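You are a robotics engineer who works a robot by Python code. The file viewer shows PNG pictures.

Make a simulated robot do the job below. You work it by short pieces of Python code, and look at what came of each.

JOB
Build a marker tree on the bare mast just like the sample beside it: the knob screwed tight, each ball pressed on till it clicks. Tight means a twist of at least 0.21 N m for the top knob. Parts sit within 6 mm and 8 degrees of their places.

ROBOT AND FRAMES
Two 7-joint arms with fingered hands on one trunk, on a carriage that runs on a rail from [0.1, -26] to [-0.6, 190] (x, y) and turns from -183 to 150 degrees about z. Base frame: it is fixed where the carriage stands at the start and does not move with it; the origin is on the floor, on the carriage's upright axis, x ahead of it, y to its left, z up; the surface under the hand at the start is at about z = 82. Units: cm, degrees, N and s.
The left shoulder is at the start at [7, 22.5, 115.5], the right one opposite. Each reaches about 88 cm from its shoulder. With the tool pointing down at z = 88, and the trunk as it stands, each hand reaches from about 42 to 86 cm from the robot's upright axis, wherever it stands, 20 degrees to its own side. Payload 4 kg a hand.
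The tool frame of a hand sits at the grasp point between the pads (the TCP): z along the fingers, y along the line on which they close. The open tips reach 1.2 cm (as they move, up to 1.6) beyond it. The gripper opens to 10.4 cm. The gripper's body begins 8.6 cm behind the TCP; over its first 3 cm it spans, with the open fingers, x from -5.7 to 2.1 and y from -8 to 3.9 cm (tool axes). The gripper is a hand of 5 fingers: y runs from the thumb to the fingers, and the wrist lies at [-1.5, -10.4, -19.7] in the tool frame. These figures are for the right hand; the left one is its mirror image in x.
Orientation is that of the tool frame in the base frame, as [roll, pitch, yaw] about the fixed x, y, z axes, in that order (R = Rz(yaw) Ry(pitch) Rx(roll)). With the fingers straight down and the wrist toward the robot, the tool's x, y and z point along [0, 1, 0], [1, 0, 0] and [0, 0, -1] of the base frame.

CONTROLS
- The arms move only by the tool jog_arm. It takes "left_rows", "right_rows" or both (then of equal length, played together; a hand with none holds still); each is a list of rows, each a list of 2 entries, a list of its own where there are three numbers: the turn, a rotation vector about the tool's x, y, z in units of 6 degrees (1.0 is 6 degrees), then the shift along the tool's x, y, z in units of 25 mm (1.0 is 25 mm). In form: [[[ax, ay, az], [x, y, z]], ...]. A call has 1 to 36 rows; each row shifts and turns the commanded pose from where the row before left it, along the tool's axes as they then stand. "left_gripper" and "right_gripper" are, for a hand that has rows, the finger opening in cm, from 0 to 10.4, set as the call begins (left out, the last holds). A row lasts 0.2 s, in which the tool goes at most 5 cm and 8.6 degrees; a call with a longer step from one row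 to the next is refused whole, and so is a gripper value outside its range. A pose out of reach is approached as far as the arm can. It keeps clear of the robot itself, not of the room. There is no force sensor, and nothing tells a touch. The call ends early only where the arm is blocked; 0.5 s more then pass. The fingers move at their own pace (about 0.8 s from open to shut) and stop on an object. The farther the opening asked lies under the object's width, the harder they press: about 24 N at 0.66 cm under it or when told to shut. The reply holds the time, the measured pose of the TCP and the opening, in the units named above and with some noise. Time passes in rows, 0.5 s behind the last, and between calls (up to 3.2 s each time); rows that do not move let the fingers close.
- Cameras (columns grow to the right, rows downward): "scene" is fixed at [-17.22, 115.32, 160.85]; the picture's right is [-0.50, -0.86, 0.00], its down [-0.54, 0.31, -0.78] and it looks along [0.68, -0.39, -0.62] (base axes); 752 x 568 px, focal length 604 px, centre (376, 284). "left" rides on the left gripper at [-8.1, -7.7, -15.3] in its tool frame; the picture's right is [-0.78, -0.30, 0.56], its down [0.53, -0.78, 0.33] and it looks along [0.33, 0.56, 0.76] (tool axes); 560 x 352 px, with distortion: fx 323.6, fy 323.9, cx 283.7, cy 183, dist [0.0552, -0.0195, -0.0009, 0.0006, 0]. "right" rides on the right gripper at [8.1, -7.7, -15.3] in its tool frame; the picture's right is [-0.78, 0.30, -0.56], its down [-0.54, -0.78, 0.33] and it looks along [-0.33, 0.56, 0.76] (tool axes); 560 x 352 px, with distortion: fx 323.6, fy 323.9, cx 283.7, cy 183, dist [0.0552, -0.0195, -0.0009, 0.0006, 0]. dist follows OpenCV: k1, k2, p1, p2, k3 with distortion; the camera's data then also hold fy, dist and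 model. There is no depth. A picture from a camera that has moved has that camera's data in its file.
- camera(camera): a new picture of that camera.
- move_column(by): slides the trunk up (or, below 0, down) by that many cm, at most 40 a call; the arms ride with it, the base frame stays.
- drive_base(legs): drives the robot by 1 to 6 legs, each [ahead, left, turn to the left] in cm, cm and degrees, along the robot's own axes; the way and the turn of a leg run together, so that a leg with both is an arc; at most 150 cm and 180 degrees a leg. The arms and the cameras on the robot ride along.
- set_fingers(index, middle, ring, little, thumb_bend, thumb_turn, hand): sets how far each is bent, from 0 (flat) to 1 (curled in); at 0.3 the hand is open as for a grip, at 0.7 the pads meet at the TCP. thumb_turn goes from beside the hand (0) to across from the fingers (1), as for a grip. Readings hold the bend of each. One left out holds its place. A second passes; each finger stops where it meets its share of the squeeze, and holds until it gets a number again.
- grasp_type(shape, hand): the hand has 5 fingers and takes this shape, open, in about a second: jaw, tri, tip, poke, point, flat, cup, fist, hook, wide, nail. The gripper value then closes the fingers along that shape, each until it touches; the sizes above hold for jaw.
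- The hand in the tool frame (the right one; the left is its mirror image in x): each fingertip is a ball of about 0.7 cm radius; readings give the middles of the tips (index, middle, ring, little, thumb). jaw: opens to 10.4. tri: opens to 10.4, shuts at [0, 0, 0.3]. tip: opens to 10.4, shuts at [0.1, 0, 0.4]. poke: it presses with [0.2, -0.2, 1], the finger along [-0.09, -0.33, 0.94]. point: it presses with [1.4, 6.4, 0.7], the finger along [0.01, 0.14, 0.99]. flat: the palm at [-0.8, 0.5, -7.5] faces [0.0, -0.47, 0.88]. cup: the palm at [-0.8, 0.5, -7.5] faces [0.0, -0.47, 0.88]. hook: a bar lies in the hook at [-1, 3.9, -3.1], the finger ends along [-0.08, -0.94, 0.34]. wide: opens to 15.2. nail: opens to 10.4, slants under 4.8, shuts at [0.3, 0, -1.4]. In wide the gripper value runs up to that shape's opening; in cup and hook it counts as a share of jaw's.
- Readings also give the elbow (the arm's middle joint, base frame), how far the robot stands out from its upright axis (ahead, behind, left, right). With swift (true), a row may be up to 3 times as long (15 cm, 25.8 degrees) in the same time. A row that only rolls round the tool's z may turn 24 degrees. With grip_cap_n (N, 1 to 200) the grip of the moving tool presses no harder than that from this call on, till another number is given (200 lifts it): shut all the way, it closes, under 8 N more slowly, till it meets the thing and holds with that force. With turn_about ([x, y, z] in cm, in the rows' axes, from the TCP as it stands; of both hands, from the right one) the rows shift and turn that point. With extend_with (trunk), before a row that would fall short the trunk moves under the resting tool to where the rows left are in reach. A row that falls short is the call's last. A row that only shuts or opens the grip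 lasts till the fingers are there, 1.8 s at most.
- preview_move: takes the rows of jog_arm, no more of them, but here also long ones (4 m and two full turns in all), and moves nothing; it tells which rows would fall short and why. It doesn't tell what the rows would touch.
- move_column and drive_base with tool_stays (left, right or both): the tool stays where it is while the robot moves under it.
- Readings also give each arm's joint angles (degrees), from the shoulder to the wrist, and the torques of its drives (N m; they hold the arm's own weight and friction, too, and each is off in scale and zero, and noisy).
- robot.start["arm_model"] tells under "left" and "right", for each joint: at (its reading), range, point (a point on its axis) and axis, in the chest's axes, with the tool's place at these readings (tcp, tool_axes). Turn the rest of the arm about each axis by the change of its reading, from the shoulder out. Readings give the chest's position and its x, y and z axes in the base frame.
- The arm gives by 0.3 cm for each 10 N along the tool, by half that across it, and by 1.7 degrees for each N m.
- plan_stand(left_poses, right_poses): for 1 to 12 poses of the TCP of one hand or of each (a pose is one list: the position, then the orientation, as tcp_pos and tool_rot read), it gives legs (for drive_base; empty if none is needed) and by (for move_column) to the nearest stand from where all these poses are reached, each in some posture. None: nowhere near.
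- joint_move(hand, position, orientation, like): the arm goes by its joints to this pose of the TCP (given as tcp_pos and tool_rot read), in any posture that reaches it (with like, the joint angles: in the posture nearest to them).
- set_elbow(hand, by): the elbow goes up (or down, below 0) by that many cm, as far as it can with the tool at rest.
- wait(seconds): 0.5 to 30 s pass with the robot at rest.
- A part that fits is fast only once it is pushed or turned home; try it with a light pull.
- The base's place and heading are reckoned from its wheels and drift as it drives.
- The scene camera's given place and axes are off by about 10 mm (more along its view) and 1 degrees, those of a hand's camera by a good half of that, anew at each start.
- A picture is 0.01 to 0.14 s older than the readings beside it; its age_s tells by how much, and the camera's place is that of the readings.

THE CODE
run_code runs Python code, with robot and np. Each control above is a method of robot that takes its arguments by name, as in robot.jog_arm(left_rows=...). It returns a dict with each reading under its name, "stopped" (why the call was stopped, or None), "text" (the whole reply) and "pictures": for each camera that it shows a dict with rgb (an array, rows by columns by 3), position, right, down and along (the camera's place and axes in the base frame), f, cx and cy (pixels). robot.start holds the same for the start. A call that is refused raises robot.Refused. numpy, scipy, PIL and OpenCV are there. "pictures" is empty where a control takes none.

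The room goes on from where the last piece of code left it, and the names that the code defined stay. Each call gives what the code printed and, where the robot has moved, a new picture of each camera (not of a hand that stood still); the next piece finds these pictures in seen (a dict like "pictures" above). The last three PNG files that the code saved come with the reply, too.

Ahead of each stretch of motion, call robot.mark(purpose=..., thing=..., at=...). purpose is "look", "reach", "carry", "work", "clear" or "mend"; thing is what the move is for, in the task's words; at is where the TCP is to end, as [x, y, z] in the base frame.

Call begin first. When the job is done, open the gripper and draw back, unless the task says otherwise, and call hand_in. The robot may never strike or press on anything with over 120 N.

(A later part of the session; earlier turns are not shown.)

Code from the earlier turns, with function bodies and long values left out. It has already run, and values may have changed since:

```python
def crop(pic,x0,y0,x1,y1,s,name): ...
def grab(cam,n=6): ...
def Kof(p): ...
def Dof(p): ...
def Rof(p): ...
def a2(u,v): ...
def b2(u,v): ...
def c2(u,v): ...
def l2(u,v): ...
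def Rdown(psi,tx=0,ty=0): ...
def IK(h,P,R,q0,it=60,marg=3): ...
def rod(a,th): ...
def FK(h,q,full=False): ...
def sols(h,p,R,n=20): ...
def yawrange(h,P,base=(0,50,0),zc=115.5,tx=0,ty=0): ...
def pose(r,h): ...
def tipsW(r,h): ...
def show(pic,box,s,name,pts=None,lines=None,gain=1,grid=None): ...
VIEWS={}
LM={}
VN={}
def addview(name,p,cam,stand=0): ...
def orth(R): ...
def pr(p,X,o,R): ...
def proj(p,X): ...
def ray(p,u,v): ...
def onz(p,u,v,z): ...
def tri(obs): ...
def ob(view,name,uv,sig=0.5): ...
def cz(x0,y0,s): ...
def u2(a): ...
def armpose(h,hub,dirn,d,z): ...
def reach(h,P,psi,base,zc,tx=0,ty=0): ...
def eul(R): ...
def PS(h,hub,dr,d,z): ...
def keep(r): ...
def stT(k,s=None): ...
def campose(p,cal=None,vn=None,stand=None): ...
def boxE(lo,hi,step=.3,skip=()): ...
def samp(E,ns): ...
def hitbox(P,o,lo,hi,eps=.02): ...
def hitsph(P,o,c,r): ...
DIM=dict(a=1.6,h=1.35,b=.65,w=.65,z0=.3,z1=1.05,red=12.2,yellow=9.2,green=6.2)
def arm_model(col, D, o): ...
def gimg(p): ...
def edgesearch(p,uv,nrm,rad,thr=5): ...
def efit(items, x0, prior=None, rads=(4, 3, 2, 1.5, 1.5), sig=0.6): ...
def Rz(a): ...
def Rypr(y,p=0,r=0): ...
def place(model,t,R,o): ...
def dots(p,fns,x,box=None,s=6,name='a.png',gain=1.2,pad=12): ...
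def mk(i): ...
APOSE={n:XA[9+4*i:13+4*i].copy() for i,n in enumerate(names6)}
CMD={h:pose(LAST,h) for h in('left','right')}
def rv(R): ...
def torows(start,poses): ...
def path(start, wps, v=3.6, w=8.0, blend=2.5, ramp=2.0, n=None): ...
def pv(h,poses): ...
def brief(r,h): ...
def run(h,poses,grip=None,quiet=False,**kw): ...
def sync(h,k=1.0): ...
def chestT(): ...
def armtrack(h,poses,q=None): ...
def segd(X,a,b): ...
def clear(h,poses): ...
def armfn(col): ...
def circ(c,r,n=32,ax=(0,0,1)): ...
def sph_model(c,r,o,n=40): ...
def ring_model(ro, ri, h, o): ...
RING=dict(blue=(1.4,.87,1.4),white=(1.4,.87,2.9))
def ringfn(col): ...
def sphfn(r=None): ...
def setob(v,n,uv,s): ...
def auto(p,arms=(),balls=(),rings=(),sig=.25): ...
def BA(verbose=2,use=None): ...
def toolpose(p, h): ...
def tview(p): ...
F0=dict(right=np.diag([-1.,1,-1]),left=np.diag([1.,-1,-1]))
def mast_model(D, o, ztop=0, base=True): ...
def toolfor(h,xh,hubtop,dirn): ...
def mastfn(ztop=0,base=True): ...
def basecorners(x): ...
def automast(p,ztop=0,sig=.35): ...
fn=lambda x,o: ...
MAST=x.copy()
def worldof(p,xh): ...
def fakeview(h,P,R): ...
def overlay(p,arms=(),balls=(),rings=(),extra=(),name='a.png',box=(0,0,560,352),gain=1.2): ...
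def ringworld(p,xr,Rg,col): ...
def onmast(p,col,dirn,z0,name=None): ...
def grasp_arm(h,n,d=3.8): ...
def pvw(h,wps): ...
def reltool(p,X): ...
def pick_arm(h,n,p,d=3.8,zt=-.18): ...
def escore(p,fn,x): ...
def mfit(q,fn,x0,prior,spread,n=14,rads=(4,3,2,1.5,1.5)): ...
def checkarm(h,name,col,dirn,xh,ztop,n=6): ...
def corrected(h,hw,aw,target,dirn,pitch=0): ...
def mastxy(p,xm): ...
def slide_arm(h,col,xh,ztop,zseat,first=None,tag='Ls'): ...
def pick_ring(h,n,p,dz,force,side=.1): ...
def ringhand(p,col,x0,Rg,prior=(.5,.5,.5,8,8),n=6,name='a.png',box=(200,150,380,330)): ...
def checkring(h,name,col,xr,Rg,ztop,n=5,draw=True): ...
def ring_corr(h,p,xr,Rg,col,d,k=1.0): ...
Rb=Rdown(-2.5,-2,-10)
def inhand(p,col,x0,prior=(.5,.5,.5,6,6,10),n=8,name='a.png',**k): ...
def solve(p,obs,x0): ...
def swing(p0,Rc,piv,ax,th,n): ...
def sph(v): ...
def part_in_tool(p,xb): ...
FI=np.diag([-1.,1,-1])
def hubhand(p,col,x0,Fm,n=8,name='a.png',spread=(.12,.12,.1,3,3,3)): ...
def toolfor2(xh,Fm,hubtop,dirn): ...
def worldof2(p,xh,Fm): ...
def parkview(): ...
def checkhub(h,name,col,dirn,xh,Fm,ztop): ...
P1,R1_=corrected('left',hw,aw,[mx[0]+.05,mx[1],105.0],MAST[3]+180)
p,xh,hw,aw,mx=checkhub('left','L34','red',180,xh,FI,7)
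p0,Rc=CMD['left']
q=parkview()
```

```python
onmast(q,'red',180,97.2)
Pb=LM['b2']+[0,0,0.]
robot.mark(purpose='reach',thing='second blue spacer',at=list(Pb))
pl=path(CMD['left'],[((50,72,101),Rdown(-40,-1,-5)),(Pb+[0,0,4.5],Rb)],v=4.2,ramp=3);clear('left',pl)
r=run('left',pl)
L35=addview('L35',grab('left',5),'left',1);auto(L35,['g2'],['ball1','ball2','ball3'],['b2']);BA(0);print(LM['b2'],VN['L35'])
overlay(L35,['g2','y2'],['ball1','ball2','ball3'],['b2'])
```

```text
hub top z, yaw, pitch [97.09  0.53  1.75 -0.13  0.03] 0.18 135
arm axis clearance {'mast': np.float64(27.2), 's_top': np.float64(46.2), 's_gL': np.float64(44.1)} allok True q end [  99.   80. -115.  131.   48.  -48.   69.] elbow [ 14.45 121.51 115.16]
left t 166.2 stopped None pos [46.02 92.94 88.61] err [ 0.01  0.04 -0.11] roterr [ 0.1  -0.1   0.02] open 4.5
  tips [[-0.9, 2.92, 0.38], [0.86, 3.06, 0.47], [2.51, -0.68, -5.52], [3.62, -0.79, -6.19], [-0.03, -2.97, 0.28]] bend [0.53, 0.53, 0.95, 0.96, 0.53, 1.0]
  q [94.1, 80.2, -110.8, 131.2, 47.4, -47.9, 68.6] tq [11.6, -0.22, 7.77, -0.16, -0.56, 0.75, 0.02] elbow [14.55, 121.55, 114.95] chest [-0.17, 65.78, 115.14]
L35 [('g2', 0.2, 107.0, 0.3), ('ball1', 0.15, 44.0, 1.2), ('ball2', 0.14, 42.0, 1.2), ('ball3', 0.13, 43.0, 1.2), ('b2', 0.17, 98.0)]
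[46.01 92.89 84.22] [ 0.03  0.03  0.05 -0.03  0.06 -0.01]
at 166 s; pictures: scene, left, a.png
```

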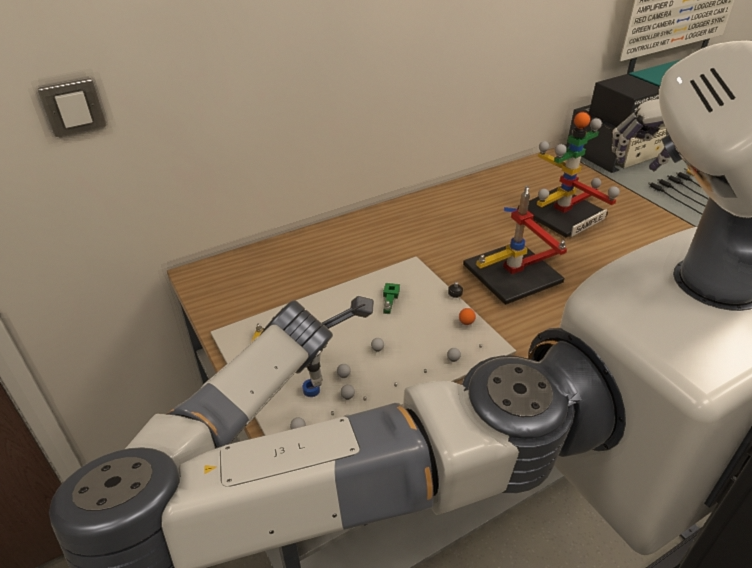

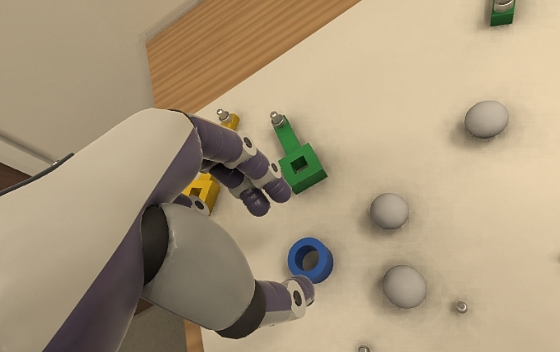

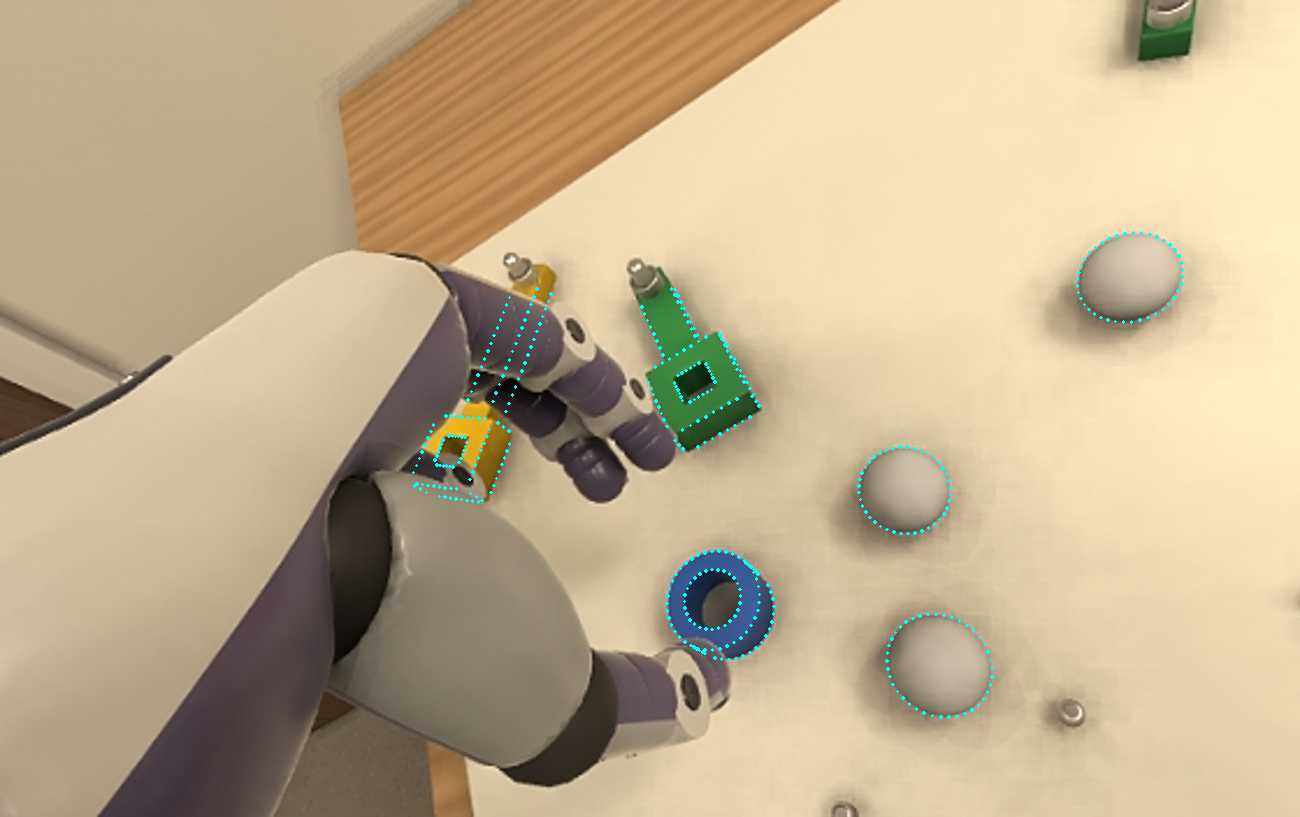

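```python
overlay(L35,rings=['b2'],name='a.png')
show(L35,(0,0,560,352),2,'b.png',gain=1.2)
print(list(VIEWS))
```

```text
['S0', 'L0', 'R0', 'S1', 'L1', 'R1', 'R2', 'R3', 'R4', 'R5', 'R6', 'S6', 'R7', 'R8', 'R9', 'S9', 'R10', 'S10', 'R11', 'L2', 'L3', 'L4', 'L5', 'S5', 'L6', 'R12', 'L7', 'R13', 'S7', 'L8', 'R14', 'L9', 'R15', 'L10', 'L11', 'L12', 'L13', 'Ls37', 'Ls38', 'Ls39', 'R16', 'L14', 'R17', 'L15', 'L16', 'L17', 'R18', 'R19', 'L18', 'R20', 'R21', 'R22', 'R23', 'Rs53', 'Rs54', 'Rs55', 'R24', 'S24', 'L24', 'R25', 'S25', 'R26', 'S26', 'R27', 'S27', 'R28', 'S28', 'L29', 'R29', 'L30', 'R30', 'L31', 'RP1', 'L32', 'RPn74', 'L33', 'RPn76', 'L34', 'RPn78', 'RPn79', 'L35']
at 166 s; pictures: a.png, b.png
```

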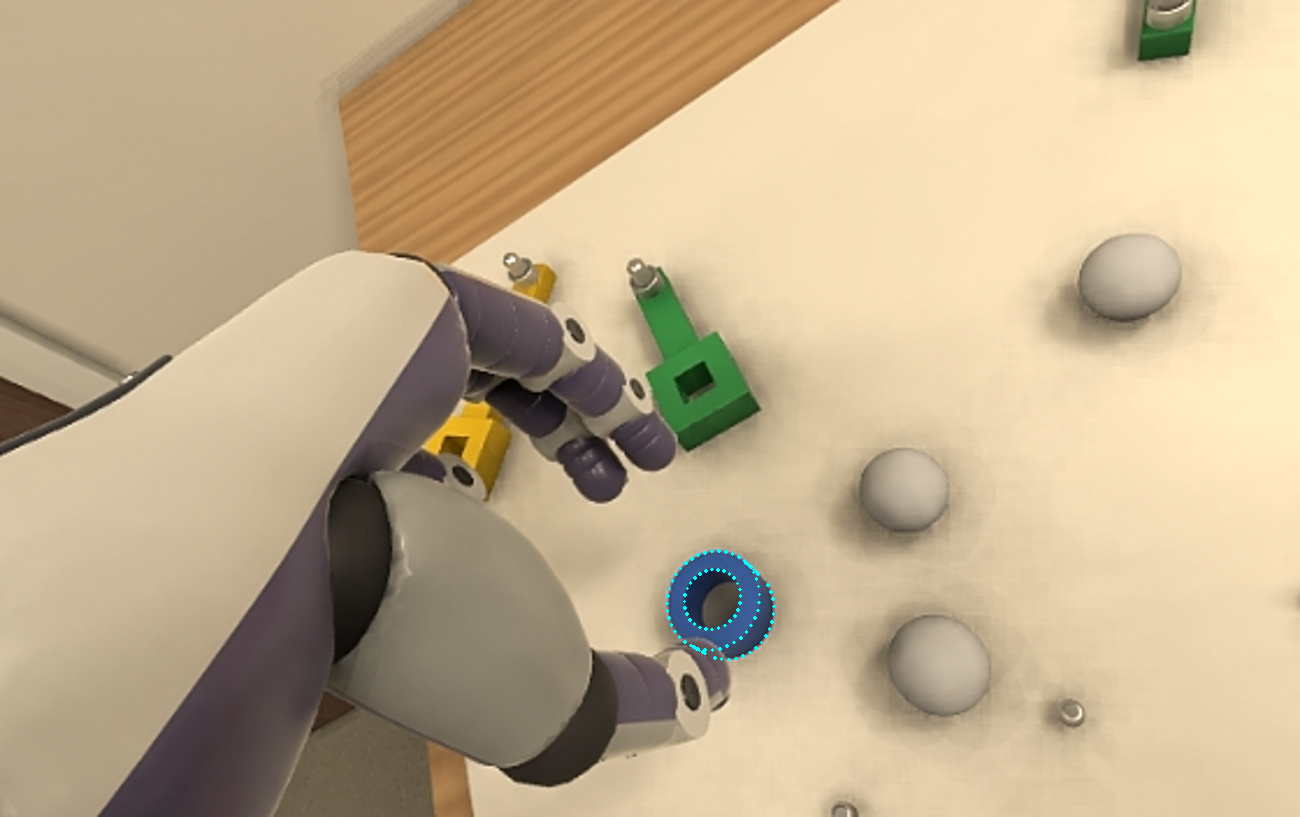

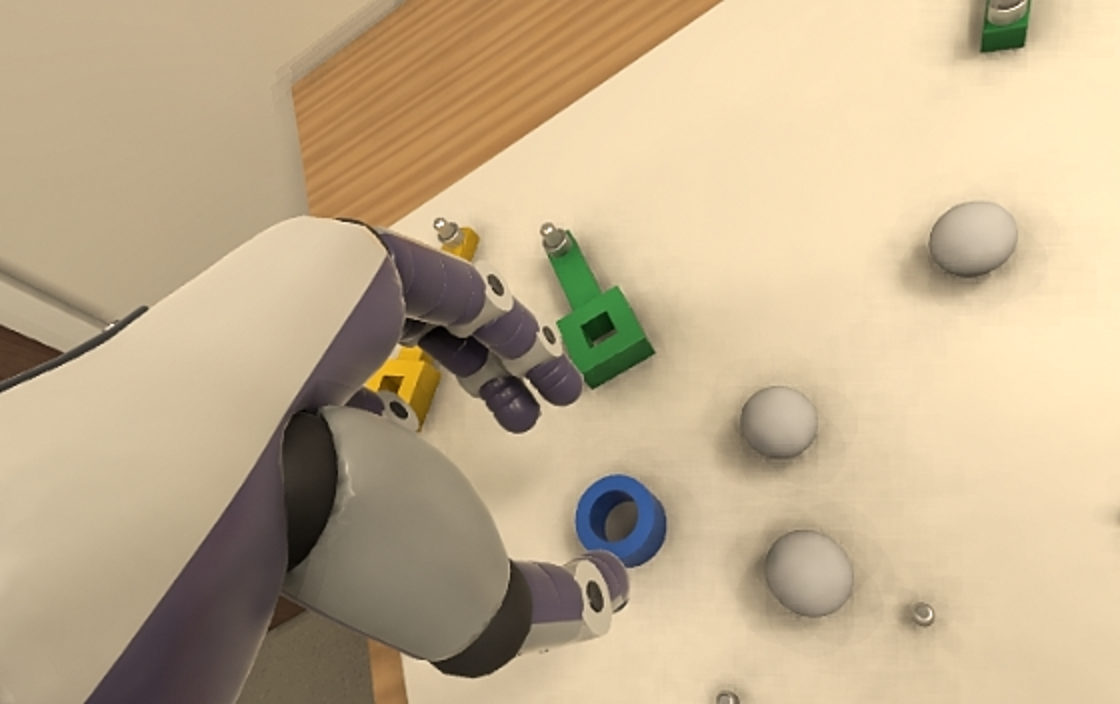

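```python
print(RING,DIM)
Rb=Rdown(-2.5,-2,-10)
pick_ring('left','b2',L35,-0.03,10,side=.05)
L36=addview('L36',grab('left',5),'left',1)
Rg=Rb.T
xr=ringhand(L36,'blue',np.r_[0,0,0,0,0],Rg)
print(ringworld(L36,xr,Rg,'blue'))
```

```text
{'blue': (1.45, 0.88, 1.32), 'white': (1.45, 0.88, 2.8)} {'a': 1.5, 'h': 1.33, 'b': 0.64, 'w': 0.68, 'z0': 0.0, 'z1': 0.9, 'red': 12.27, 'yellow': 9.3, 'green': 6.3}
move [ 0.07  0.18 -4.46] to [46.08 93.07 84.26]
left t 167.7 stopped None pos [46.05 93.22 84.22] err [-0.03  0.15 -0.04] roterr [0.2  0.09 0.08] open 4.5
  tips [[-0.9, 2.92, 0.38], [0.86, 3.06, 0.47], [2.51, -0.68, -5.52], [3.62, -0.79, -6.19], [-0.03, -2.97, 0.28]] bend [0.53, 0.53, 0.95, 0.96, 0.53, 1.0]
  q [87.4, 78.1, -112.5, 128.1, 37.9, -43.4, 74.1] tq [12.0, 0.33, 7.53, 0.24, -0.76, 0.72, 0.07] elbow [15.53, 121.11, 113.87] chest [-0.16, 65.79, 115.14]
left t 169.3 stopped None pos [46.05 93.21 84.25] err [-0.03  0.14 -0.01] roterr [ 0.1  -0.1  -0.08] open 1.98
  tips [[-0.74, 1.93, 0.35], [0.85, 1.25, 0.43], [2.51, -0.68, -5.52], [3.62, -0.79, -6.19], [0.0, -2.33, 0.37]] bend [0.61, 0.65, 0.95, 0.96, 0.6, 1.0]
  q [87.5, 78.1, -112.4, 128.2, 38.0, -43.4, 74.1] tq [12.01, 0.4, 7.62, 0.37, -0.59, 0.59, 0.04] elbow [15.26, 121.31, 114.12] chest [-0.17, 65.79, 115.14]
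ring in hand [-0.29 -0.26  0.07  0.46 -0.18] sd [0.04 0.04 0.08 0.93 0.89] rms 0.14 96 63 offset [-0.27 -0.29 -0.03]
(array([45.83, 92.75, 84.27]), array([45.83, 92.75, 82.95]), array([ 0., -0.,  1.]))
at 169 s; pictures: scene, left, a.png
```

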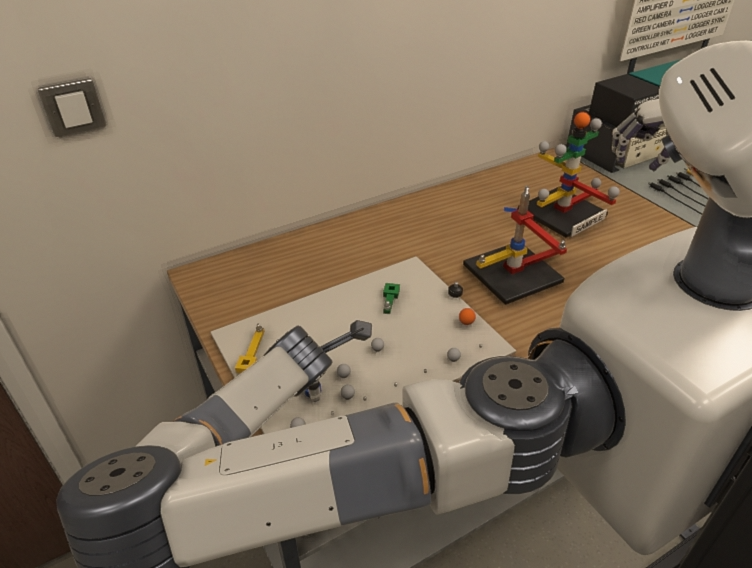

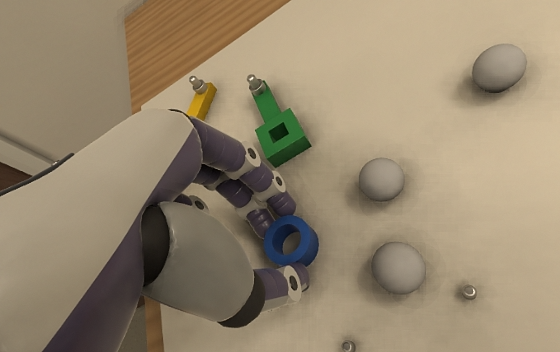

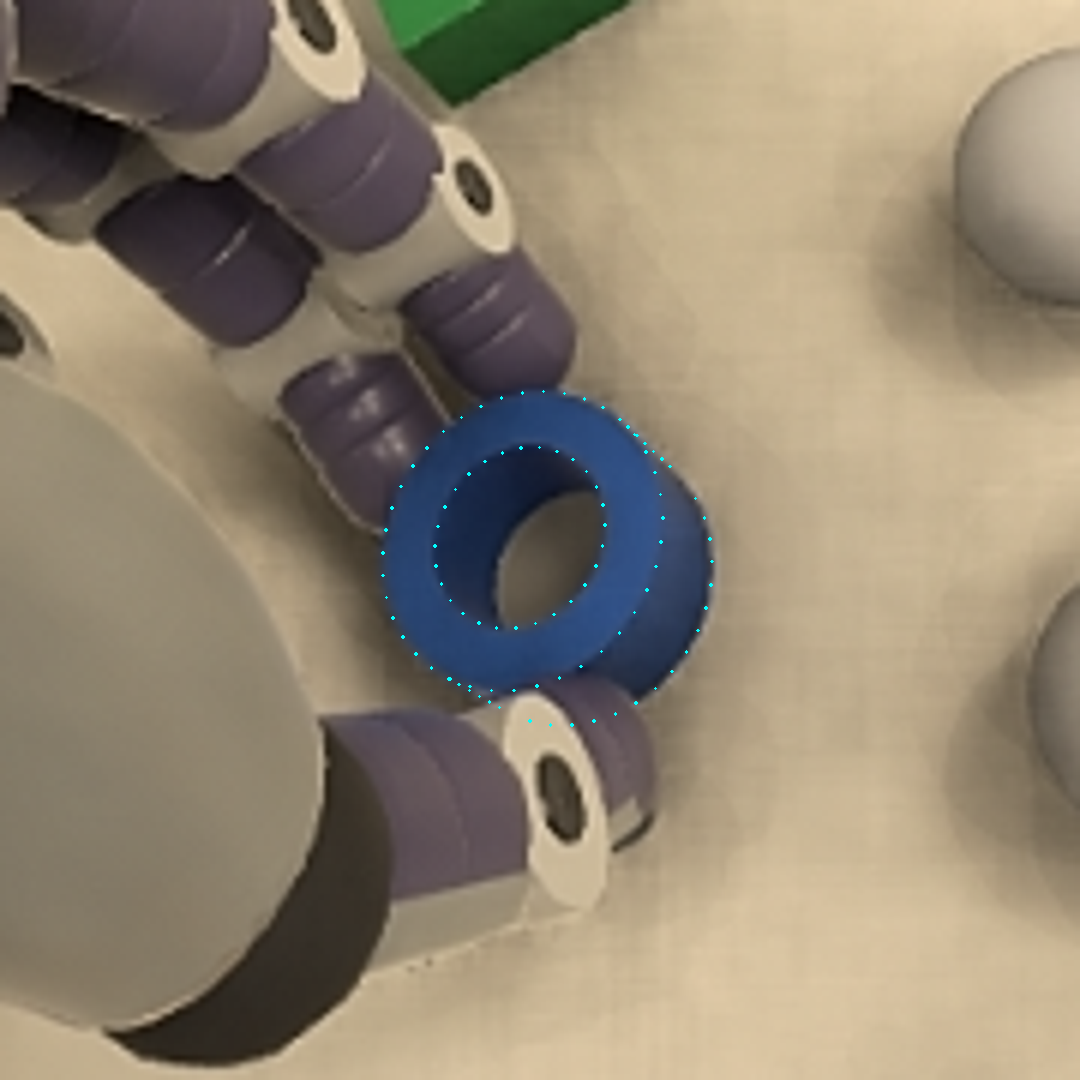

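```python
robot.mark(purpose='carry',thing='second blue spacer',at=[54.2,43.0,98.4])
p0=CMD['left'][0]
off=Rb@xr[:3];print(off)
Pm=np.r_[MAST[:2]-off[:2]+[0.12,0],105.9]
wps=[(p0+[0,0,2],Rb,.45),(p0+[.5,-2,11],Rb),(Pm+[-1,9,1.6],Rb),(Pm+[0,2,.5],Rb,.7),(Pm,Rb,.4)]
ps=path(CMD['left'],wps);clear('left',ps)
run('left',ps)
L37,xr,top,d=checkring('left','L37','blue',xr,Rg,97.2)
q=parkview();show(q,(100,0,360,200),4,'b.png',gain=1.3)
```

```text
[-0.27 -0.29 -0.03]
arm axis clearance {'mast': np.float64(24.7), 's_top': np.float64(42.5), 's_gL': np.float64(41.3)} allok True q end [107. -11. -93.  74.  69. -76.  90.] elbow [ 38.46  80.14 124.65]
left t 174.0 stopped None pos [ 54.39  43.1  105.81] err [-0.14 -0.07 -0.09] roterr [ 0.2  -0.01  0.  ] open 2.02
  tips [[-0.93, 1.71, 0.28], [0.85, 1.25, 0.43], [2.52, -0.43, -6.57], [3.66, -0.52, -7.12], [0.1, -1.85, 0.3]] bend [0.63, 0.65, 1.0, 1.0, 0.62, 1.0]
  q [106.0, -10.6, -91.7, 74.3, 68.1, -77.3, 90.0] tq [23.09, 2.12, 7.62, -2.2, -1.18, 0.48, 0.1] elbow [38.68, 80.25, 124.26] chest [-0.15, 65.78, 115.11]
ring in hand [-0.35 -0.08 -0.01  1.62 -3.76] sd [0.04 0.03 0.07 0.89 0.84] rms 0.16 88 63 offset [-0.1  -0.34  0.07]
ring top [ 54.39  42.68 106.14] bot [ 54.36  42.6  104.82] mast in this view [54.22 42.64 83.76 -2.3 ] 0.13 50
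needed shift [-0.12  0.02]
at 174 s; pictures: scene, left, a.png, b.png
```

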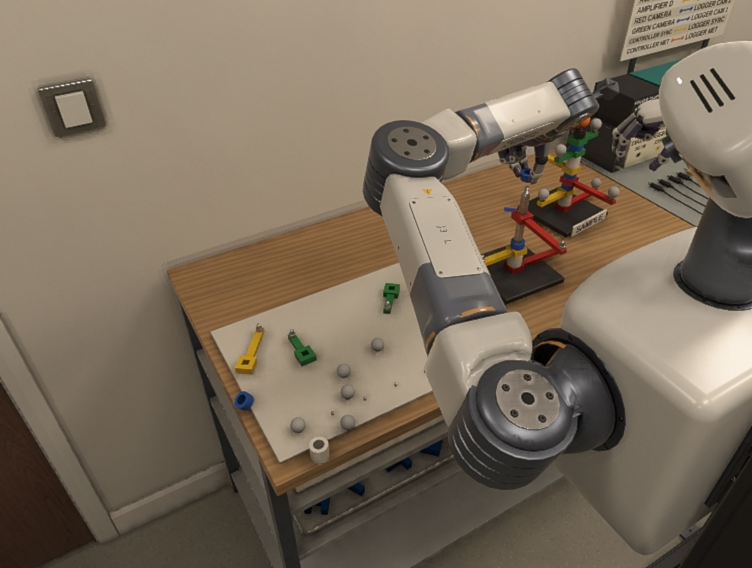

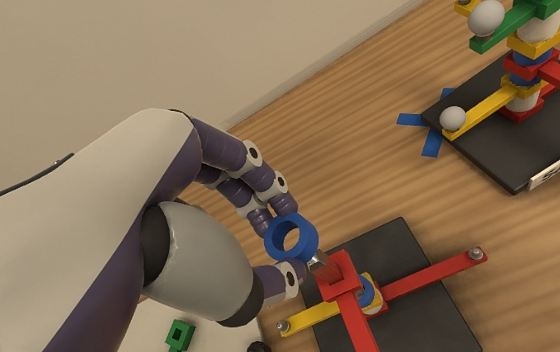

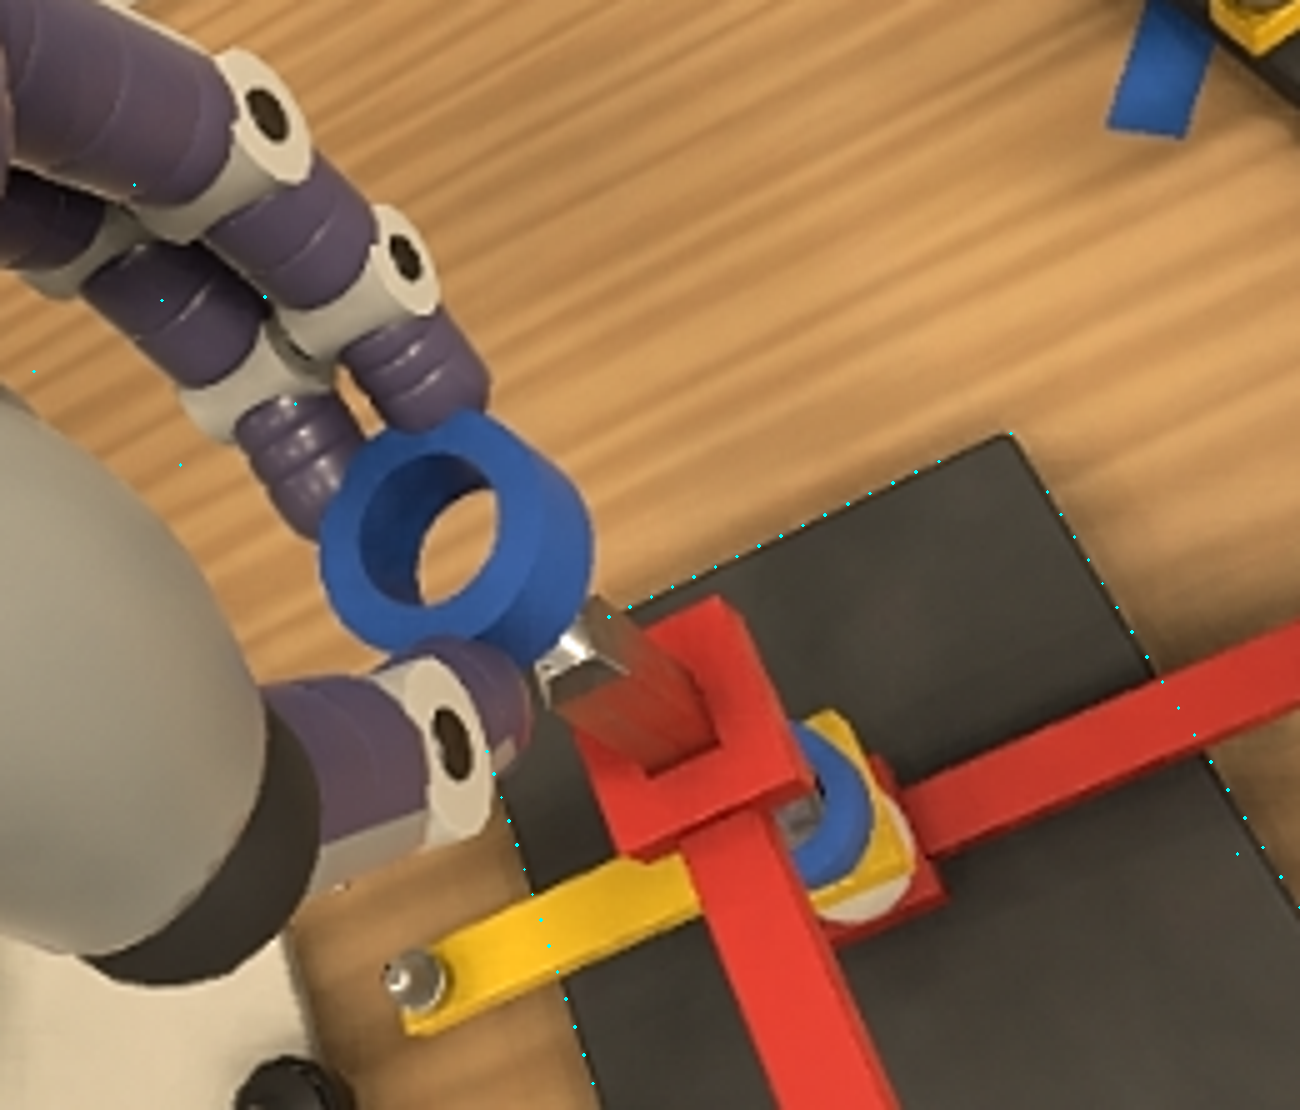

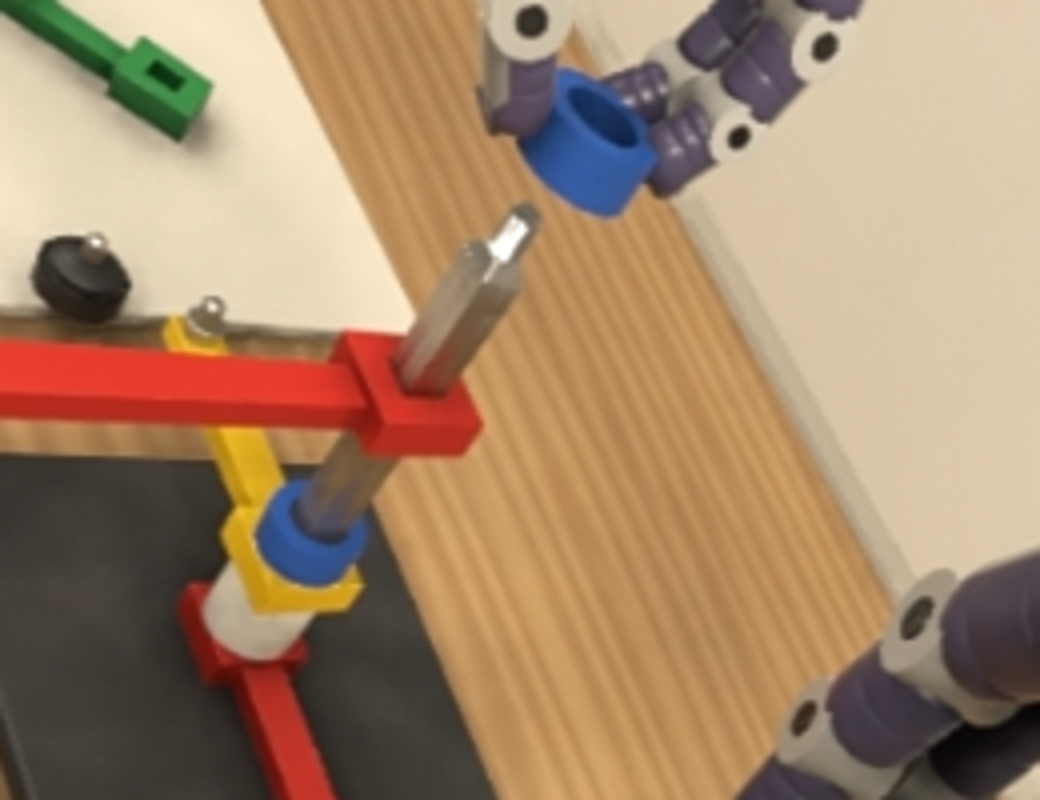

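```python
Pc,Rc=ring_corr('left',L37,xr,Rg,'blue',d)
print(Pc,rv(Rc@CMD['left'][1].T))
ps=path(CMD['left'],[(Pc+[0,0,-1.2],Rc,.3),(Pc+[0,0,-3.2],Rc,.25),(Pc+[0,0,-6.2],Rc,.17)])
run('left',ps)
L38=addview('L38',grab('left',5),'left',1);xr=ringhand(L38,'blue',xr,Rg);print(ringworld(L38,xr,Rg,'blue'))
q=parkview();show(q,(100,0,360,200),4,'b.png',gain=1.3)
```

```text
[ 54.39  43.15 105.93] [ 3.63 -1.44  0.  ]
left t 176.7 stopped None pos [54.19 43.14 99.77] err [-0.2  -0.01  0.04] roterr [-0.08  0.09 -0.13] open 1.85
  tips [[-0.83, 1.73, 0.31], [0.85, 1.25, 0.43], [2.52, -0.43, -6.57], [3.66, -0.52, -7.12], [0.04, -1.86, 0.31]] bend [0.62, 0.66, 1.0, 1.0, 0.62, 1.0]
  q [97.4, -12.1, -91.7, 75.1, 57.9, -80.4, 90.5] tq [23.12, 0.55, 7.9, -1.72, -1.32, 0.72, 0.06] elbow [39.08, 79.32, 118.77] chest [-0.17, 65.8, 114.77]
ring in hand [-0.34 -0.04  0.12  2.28 -3.63] sd [0.04 0.04 0.09 1.02 1.  ] rms 0.12 81 53 offset [-0.06 -0.36 -0.06]
(array([54.19, 42.74, 99.59]), array([54.17, 42.73, 98.27]), array([0.01, 0.  , 1.  ]))
at 177 s; pictures: scene, left, a.png, b.png
```

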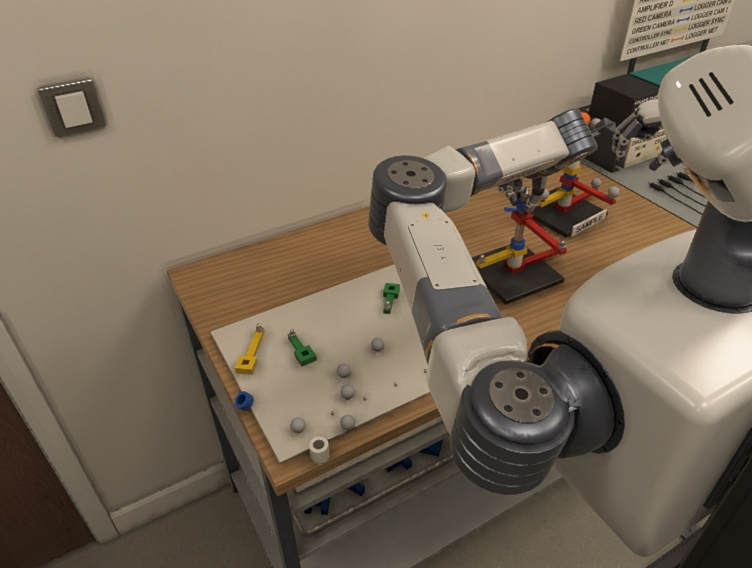

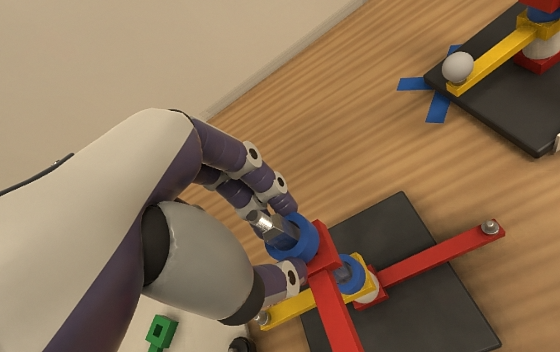

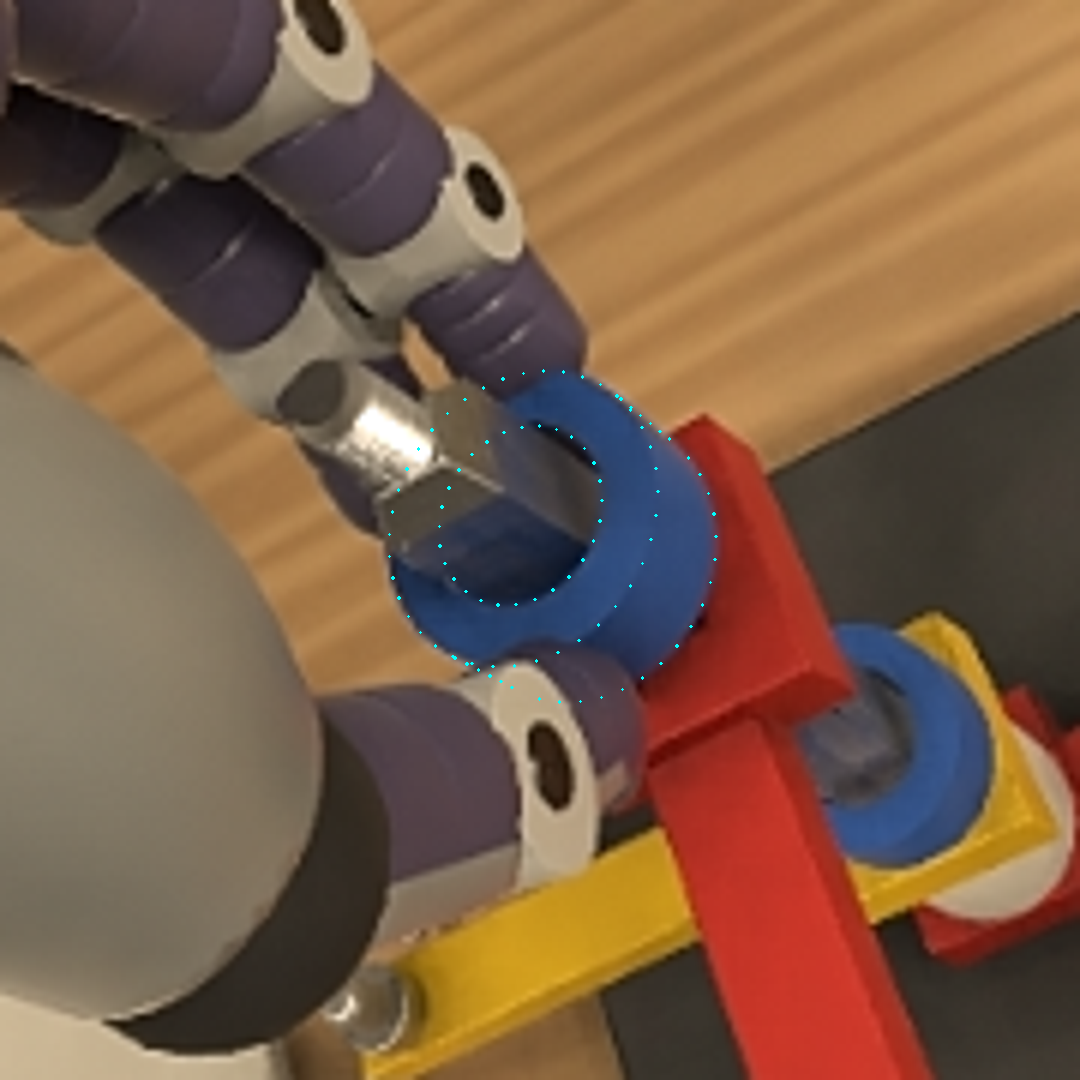

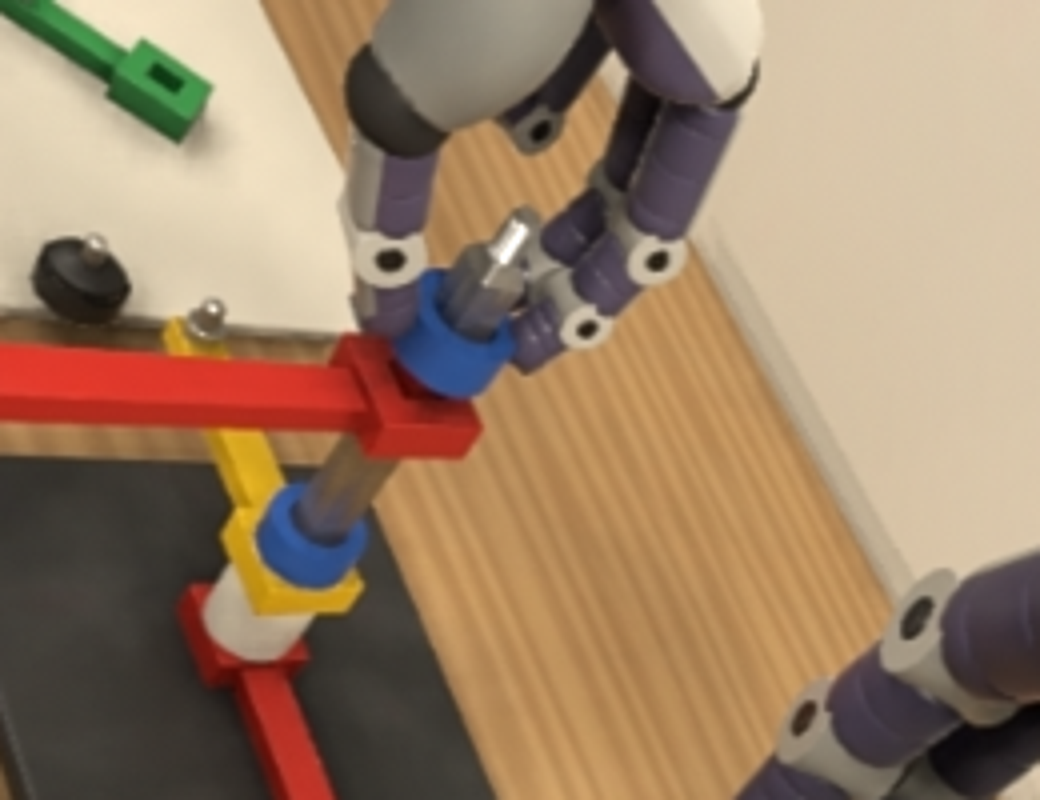

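```python
p0,Rc=CMD['left']
run('left',path(CMD['left'],[(p0+[0,0,-1.0],Rc,.25),(p0+[0,0,-2.3],Rc,.15)]))
L39=addview('L39',grab('left',5),'left',1);xr=ringhand(L39,'blue',xr,Rg);print(ringworld(L39,xr,Rg,'blue'))
q=parkview();show(q,(100,0,360,200),4,'b.png',gain=1.3)
```

```text
left t 178.4 stopped None pos [54.22 43.19 97.28] err [-0.17  0.04 -0.15] roterr [-0.08  0.09 -0.13] open 1.92
  tips [[-0.89, 1.73, 0.28], [0.85, 1.25, 0.43], [2.52, -0.43, -6.57], [3.66, -0.52, -7.12], [0.12, -1.9, 0.34]] bend [0.63, 0.66, 1.0, 1.0, 0.62, 1.0]
  q [95.2, -12.2, -93.3, 75.4, 55.9, -79.3, 91.8] tq [22.63, 0.62, 7.96, -1.44, -1.37, 0.84, 0.09] elbow [39.4, 79.29, 117.89] chest [-0.17, 65.8, 114.77]
ring in hand [-0.38 -0.1  -0.02  2.25 -3.67] sd [0.04 0.04 0.08 1.04 1.09] rms 0.1 74 51 offset [-0.12 -0.37  0.08]
(array([54.25, 42.77, 97.42]), array([54.23, 42.76, 96.1 ]), array([0.01, 0.  , 1.  ]))
at 179 s; pictures: scene, left, a.png, b.png
```

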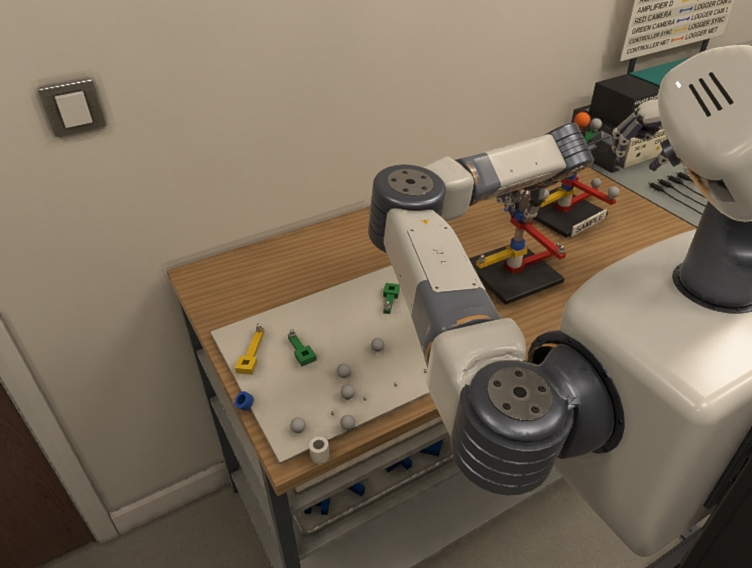

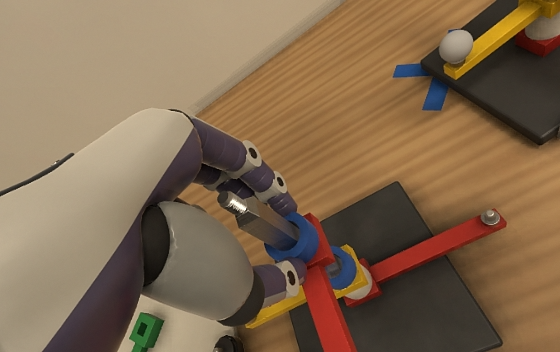

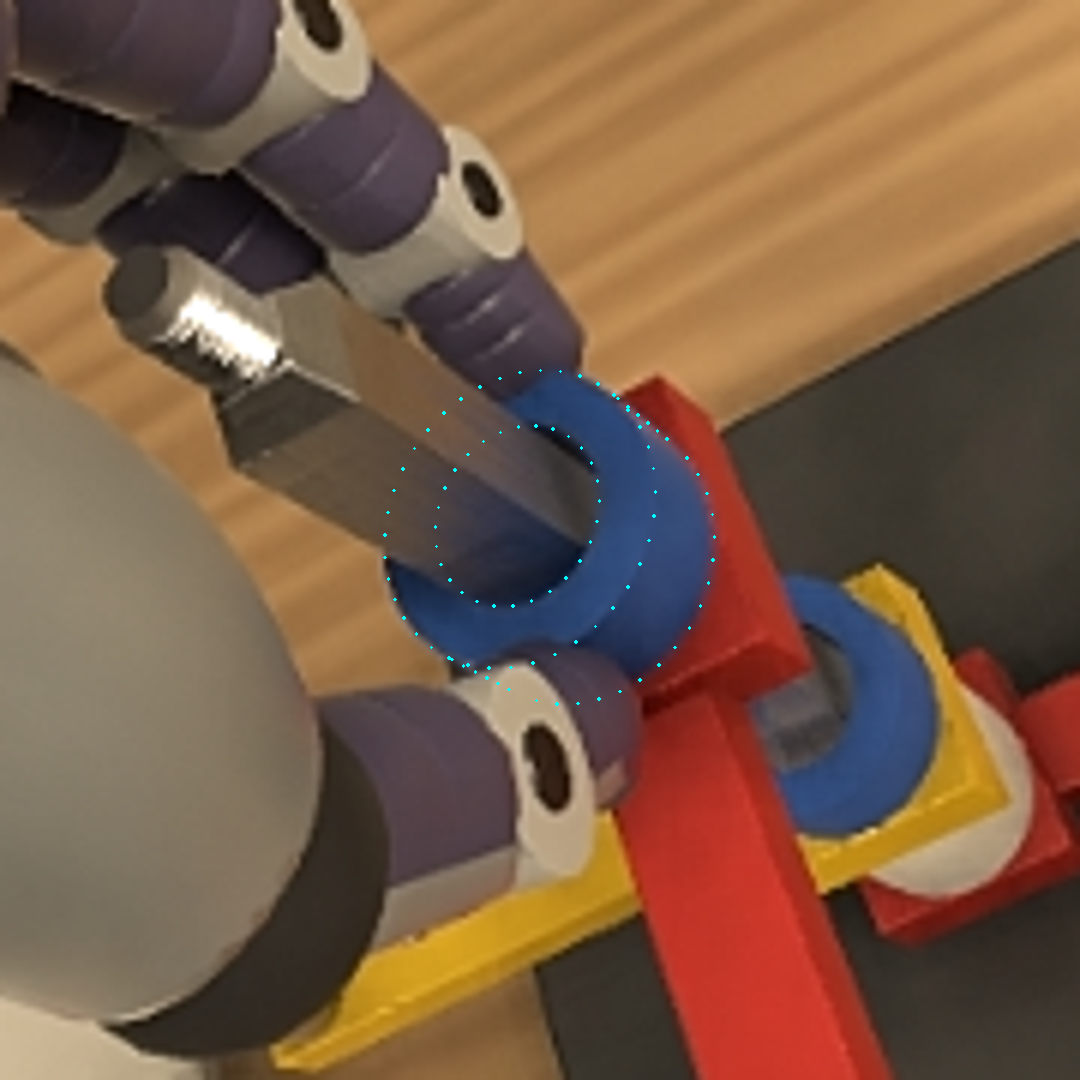

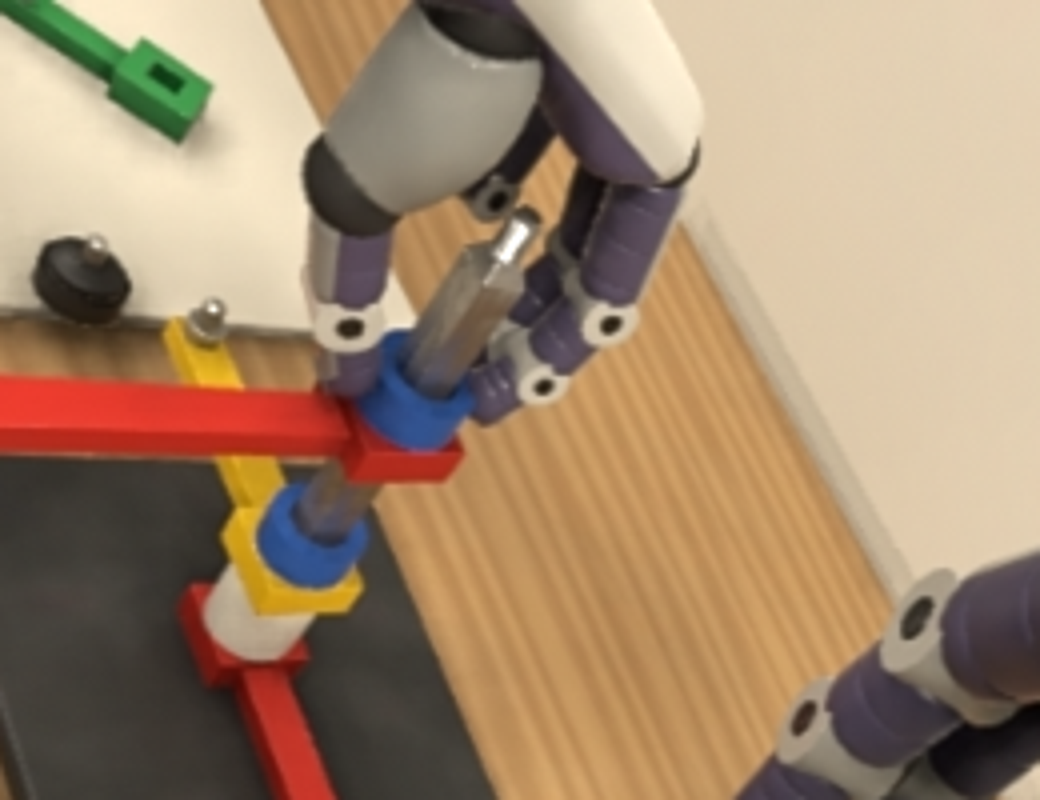

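```python
p0,Rc=CMD['left']
print(APOSE['y2'],F0['left'])
Ry2=Rdown(-127.3)
Ph=LM['y2hub']+[0,0,4.5]
wps=[(p0+[0,0,8.5],Rc,.6),(p0+[0,8,10.5],Rdown(-15,-1,-5)),(Ph+[-1,-12,10],Rdown(-100)),(Ph+[0,-1,2.5],Ry2,.8),(Ph,Ry2,.5)]
ps=path(CMD['left'],wps);print(len(ps));clear('left',ps)
pvw('left',wps+[(Ph-[0,0,4.7],Ry2)])
tr=armtrack('left',ps)
for t in tr[::3]:print(np.round(t[0]),t[1],np.round(t[2][3],1))
print([j['range'] for j in robot.start['arm_model']['left']['joints']] if 'joints' in robot.start['arm_model']['left'] else robot.start['arm_model']['left'])
```

```text
[ 56.58 100.49  84.18 -37.32] [[ 1.  0.  0.]
 [ 0. -1.  0.]
 [ 0.  0. -1.]]
26
arm axis clearance {'mast': np.float64(18.1), 's_top': np.float64(39.0), 's_gL': np.float64(36.8)} allok True q end [  77.   44.  -75.   53.  112. -106. -114.] elbow [ 32.06 110.5  109.34]
every row is in reach
left fingertips at the last pose, as now bent (base frame): [[54.8, 99.7, 83.6], [56.4, 98.9, 83.5], [58.7, 99.3, 90.5], [59.8, 98.7, 91.0], [57.7, 102.0, 83.6]]
[ 96. -12. -93.  75.  56. -80.  92.] True [ 39.4  79.1 117.9]
[101. -13. -88.  74.  60. -83.  88.] True [ 39.   79.  120.8]
[102.   0. -84.  85.  66. -81.  75.] True [ 40.   86.5 122.2]
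[ 97.  21. -81.  98.  74. -70.  48.] True [ 39.   98.5 119.1]
[ 91.  37. -77. 100.  90. -64.   8.] True [ 35.2 107.  115.5]
[ 84.  46. -72.  92. 109. -73. -35.] True [ 31.8 111.3 112.9]
[ 81.  48. -71.  79. 117. -89. -70.] True [ 30.7 112.4 111.8]
[  79.   46.  -73.   64.  116. -102.  -98.] True [ 31.4 111.5 110.6]
[  77.   44.  -75.   54.  112. -106. -114.] True [ 32.  110.5 109.5]
{'at': [-20.86, 72.47, 68.33, 131.24, 89.09, -102.98, 25.36], 'range': [[-66.0, 170.0], [-23.0, 147.0], [-147.0, 147.0], [2.0, 144.0], [-164.0, 164.0], [-115.0, 115.0], [-172.0, 172.0]], 'point': [[7.0, 15.5, 0.0], [7.0, 22.5, 0.0], [5.9, 32.23, -2.87], [4.67, 55.48, -8.18], [11.19, 53.0, -0.42], [23.54, 43.9, 15.01], [26.85, 43.9, 10.62]], 'axis': [[0.0, -1.0, 0.0], [0.9345, 0.0, -0.3561], [0.1073, -0.9535, 0.2815], [0.743, -0.1113, -0.66], [-0.5675, 0.4181, -0.7093], [-0.3431, -0.9032, -0.2579], [-0.6019, 0.0006, 0.7986]], 'slides': [False, False, False, False, False, False, False], 'tcp': [33.98, 42.39, -4.71], 'tool_axes': [[0.0011, 1.0, 0.0001], [1.0, -0.0011, 0.0001], [0.0001, 0.0001, -1.0]]}
at 179 s; pictures: scene
```

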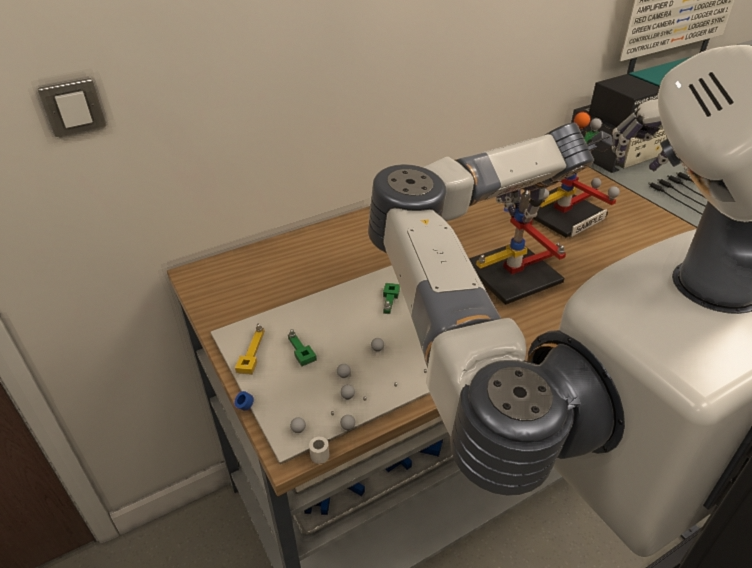

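```python
robot.mark(purpose='clear',thing='second blue spacer',at=list(np.round(p0+[0,0,8.5],1)))
run('left',[CMD['left']],grip=4.4,quiet=True)
robot.mark(purpose='reach',thing='second yellow arm',at=list(np.round(LM['y2hub'],1)))
run('left',ps)
L40=addview('L40',grab('left',5),'left',1)
overlay(L40,arms=['y2','g2'],name='a.png')
q=parkview();show(q,(100,0,360,200),4,'b.png',gain=1.3)
```

```text
left t 185.7 stopped None pos [ 56.64 100.48  88.62] err [ 0.16 -0.   -0.09] roterr [-0.22  0.04 -0.  ] open 4.42
  tips [[-0.89, 2.76, 0.38], [0.88, 2.89, 0.4], [2.5, -0.68, -5.53], [3.74, -0.83, -6.24], [-0.04, -3.02, 0.3]] bend [0.54, 0.53, 0.95, 0.96, 0.53, 1.0]
  q [76.4, 43.3, -75.1, 52.3, 111.9, -105.8, -115.5] tq [25.04, 1.68, 6.62, 0.05, 0.8, -0.38, 0.0] elbow [32.26, 110.24, 109.78] chest [-0.16, 65.84, 115.39]
at 186 s; pictures: scene, left, a.png, b.png
```

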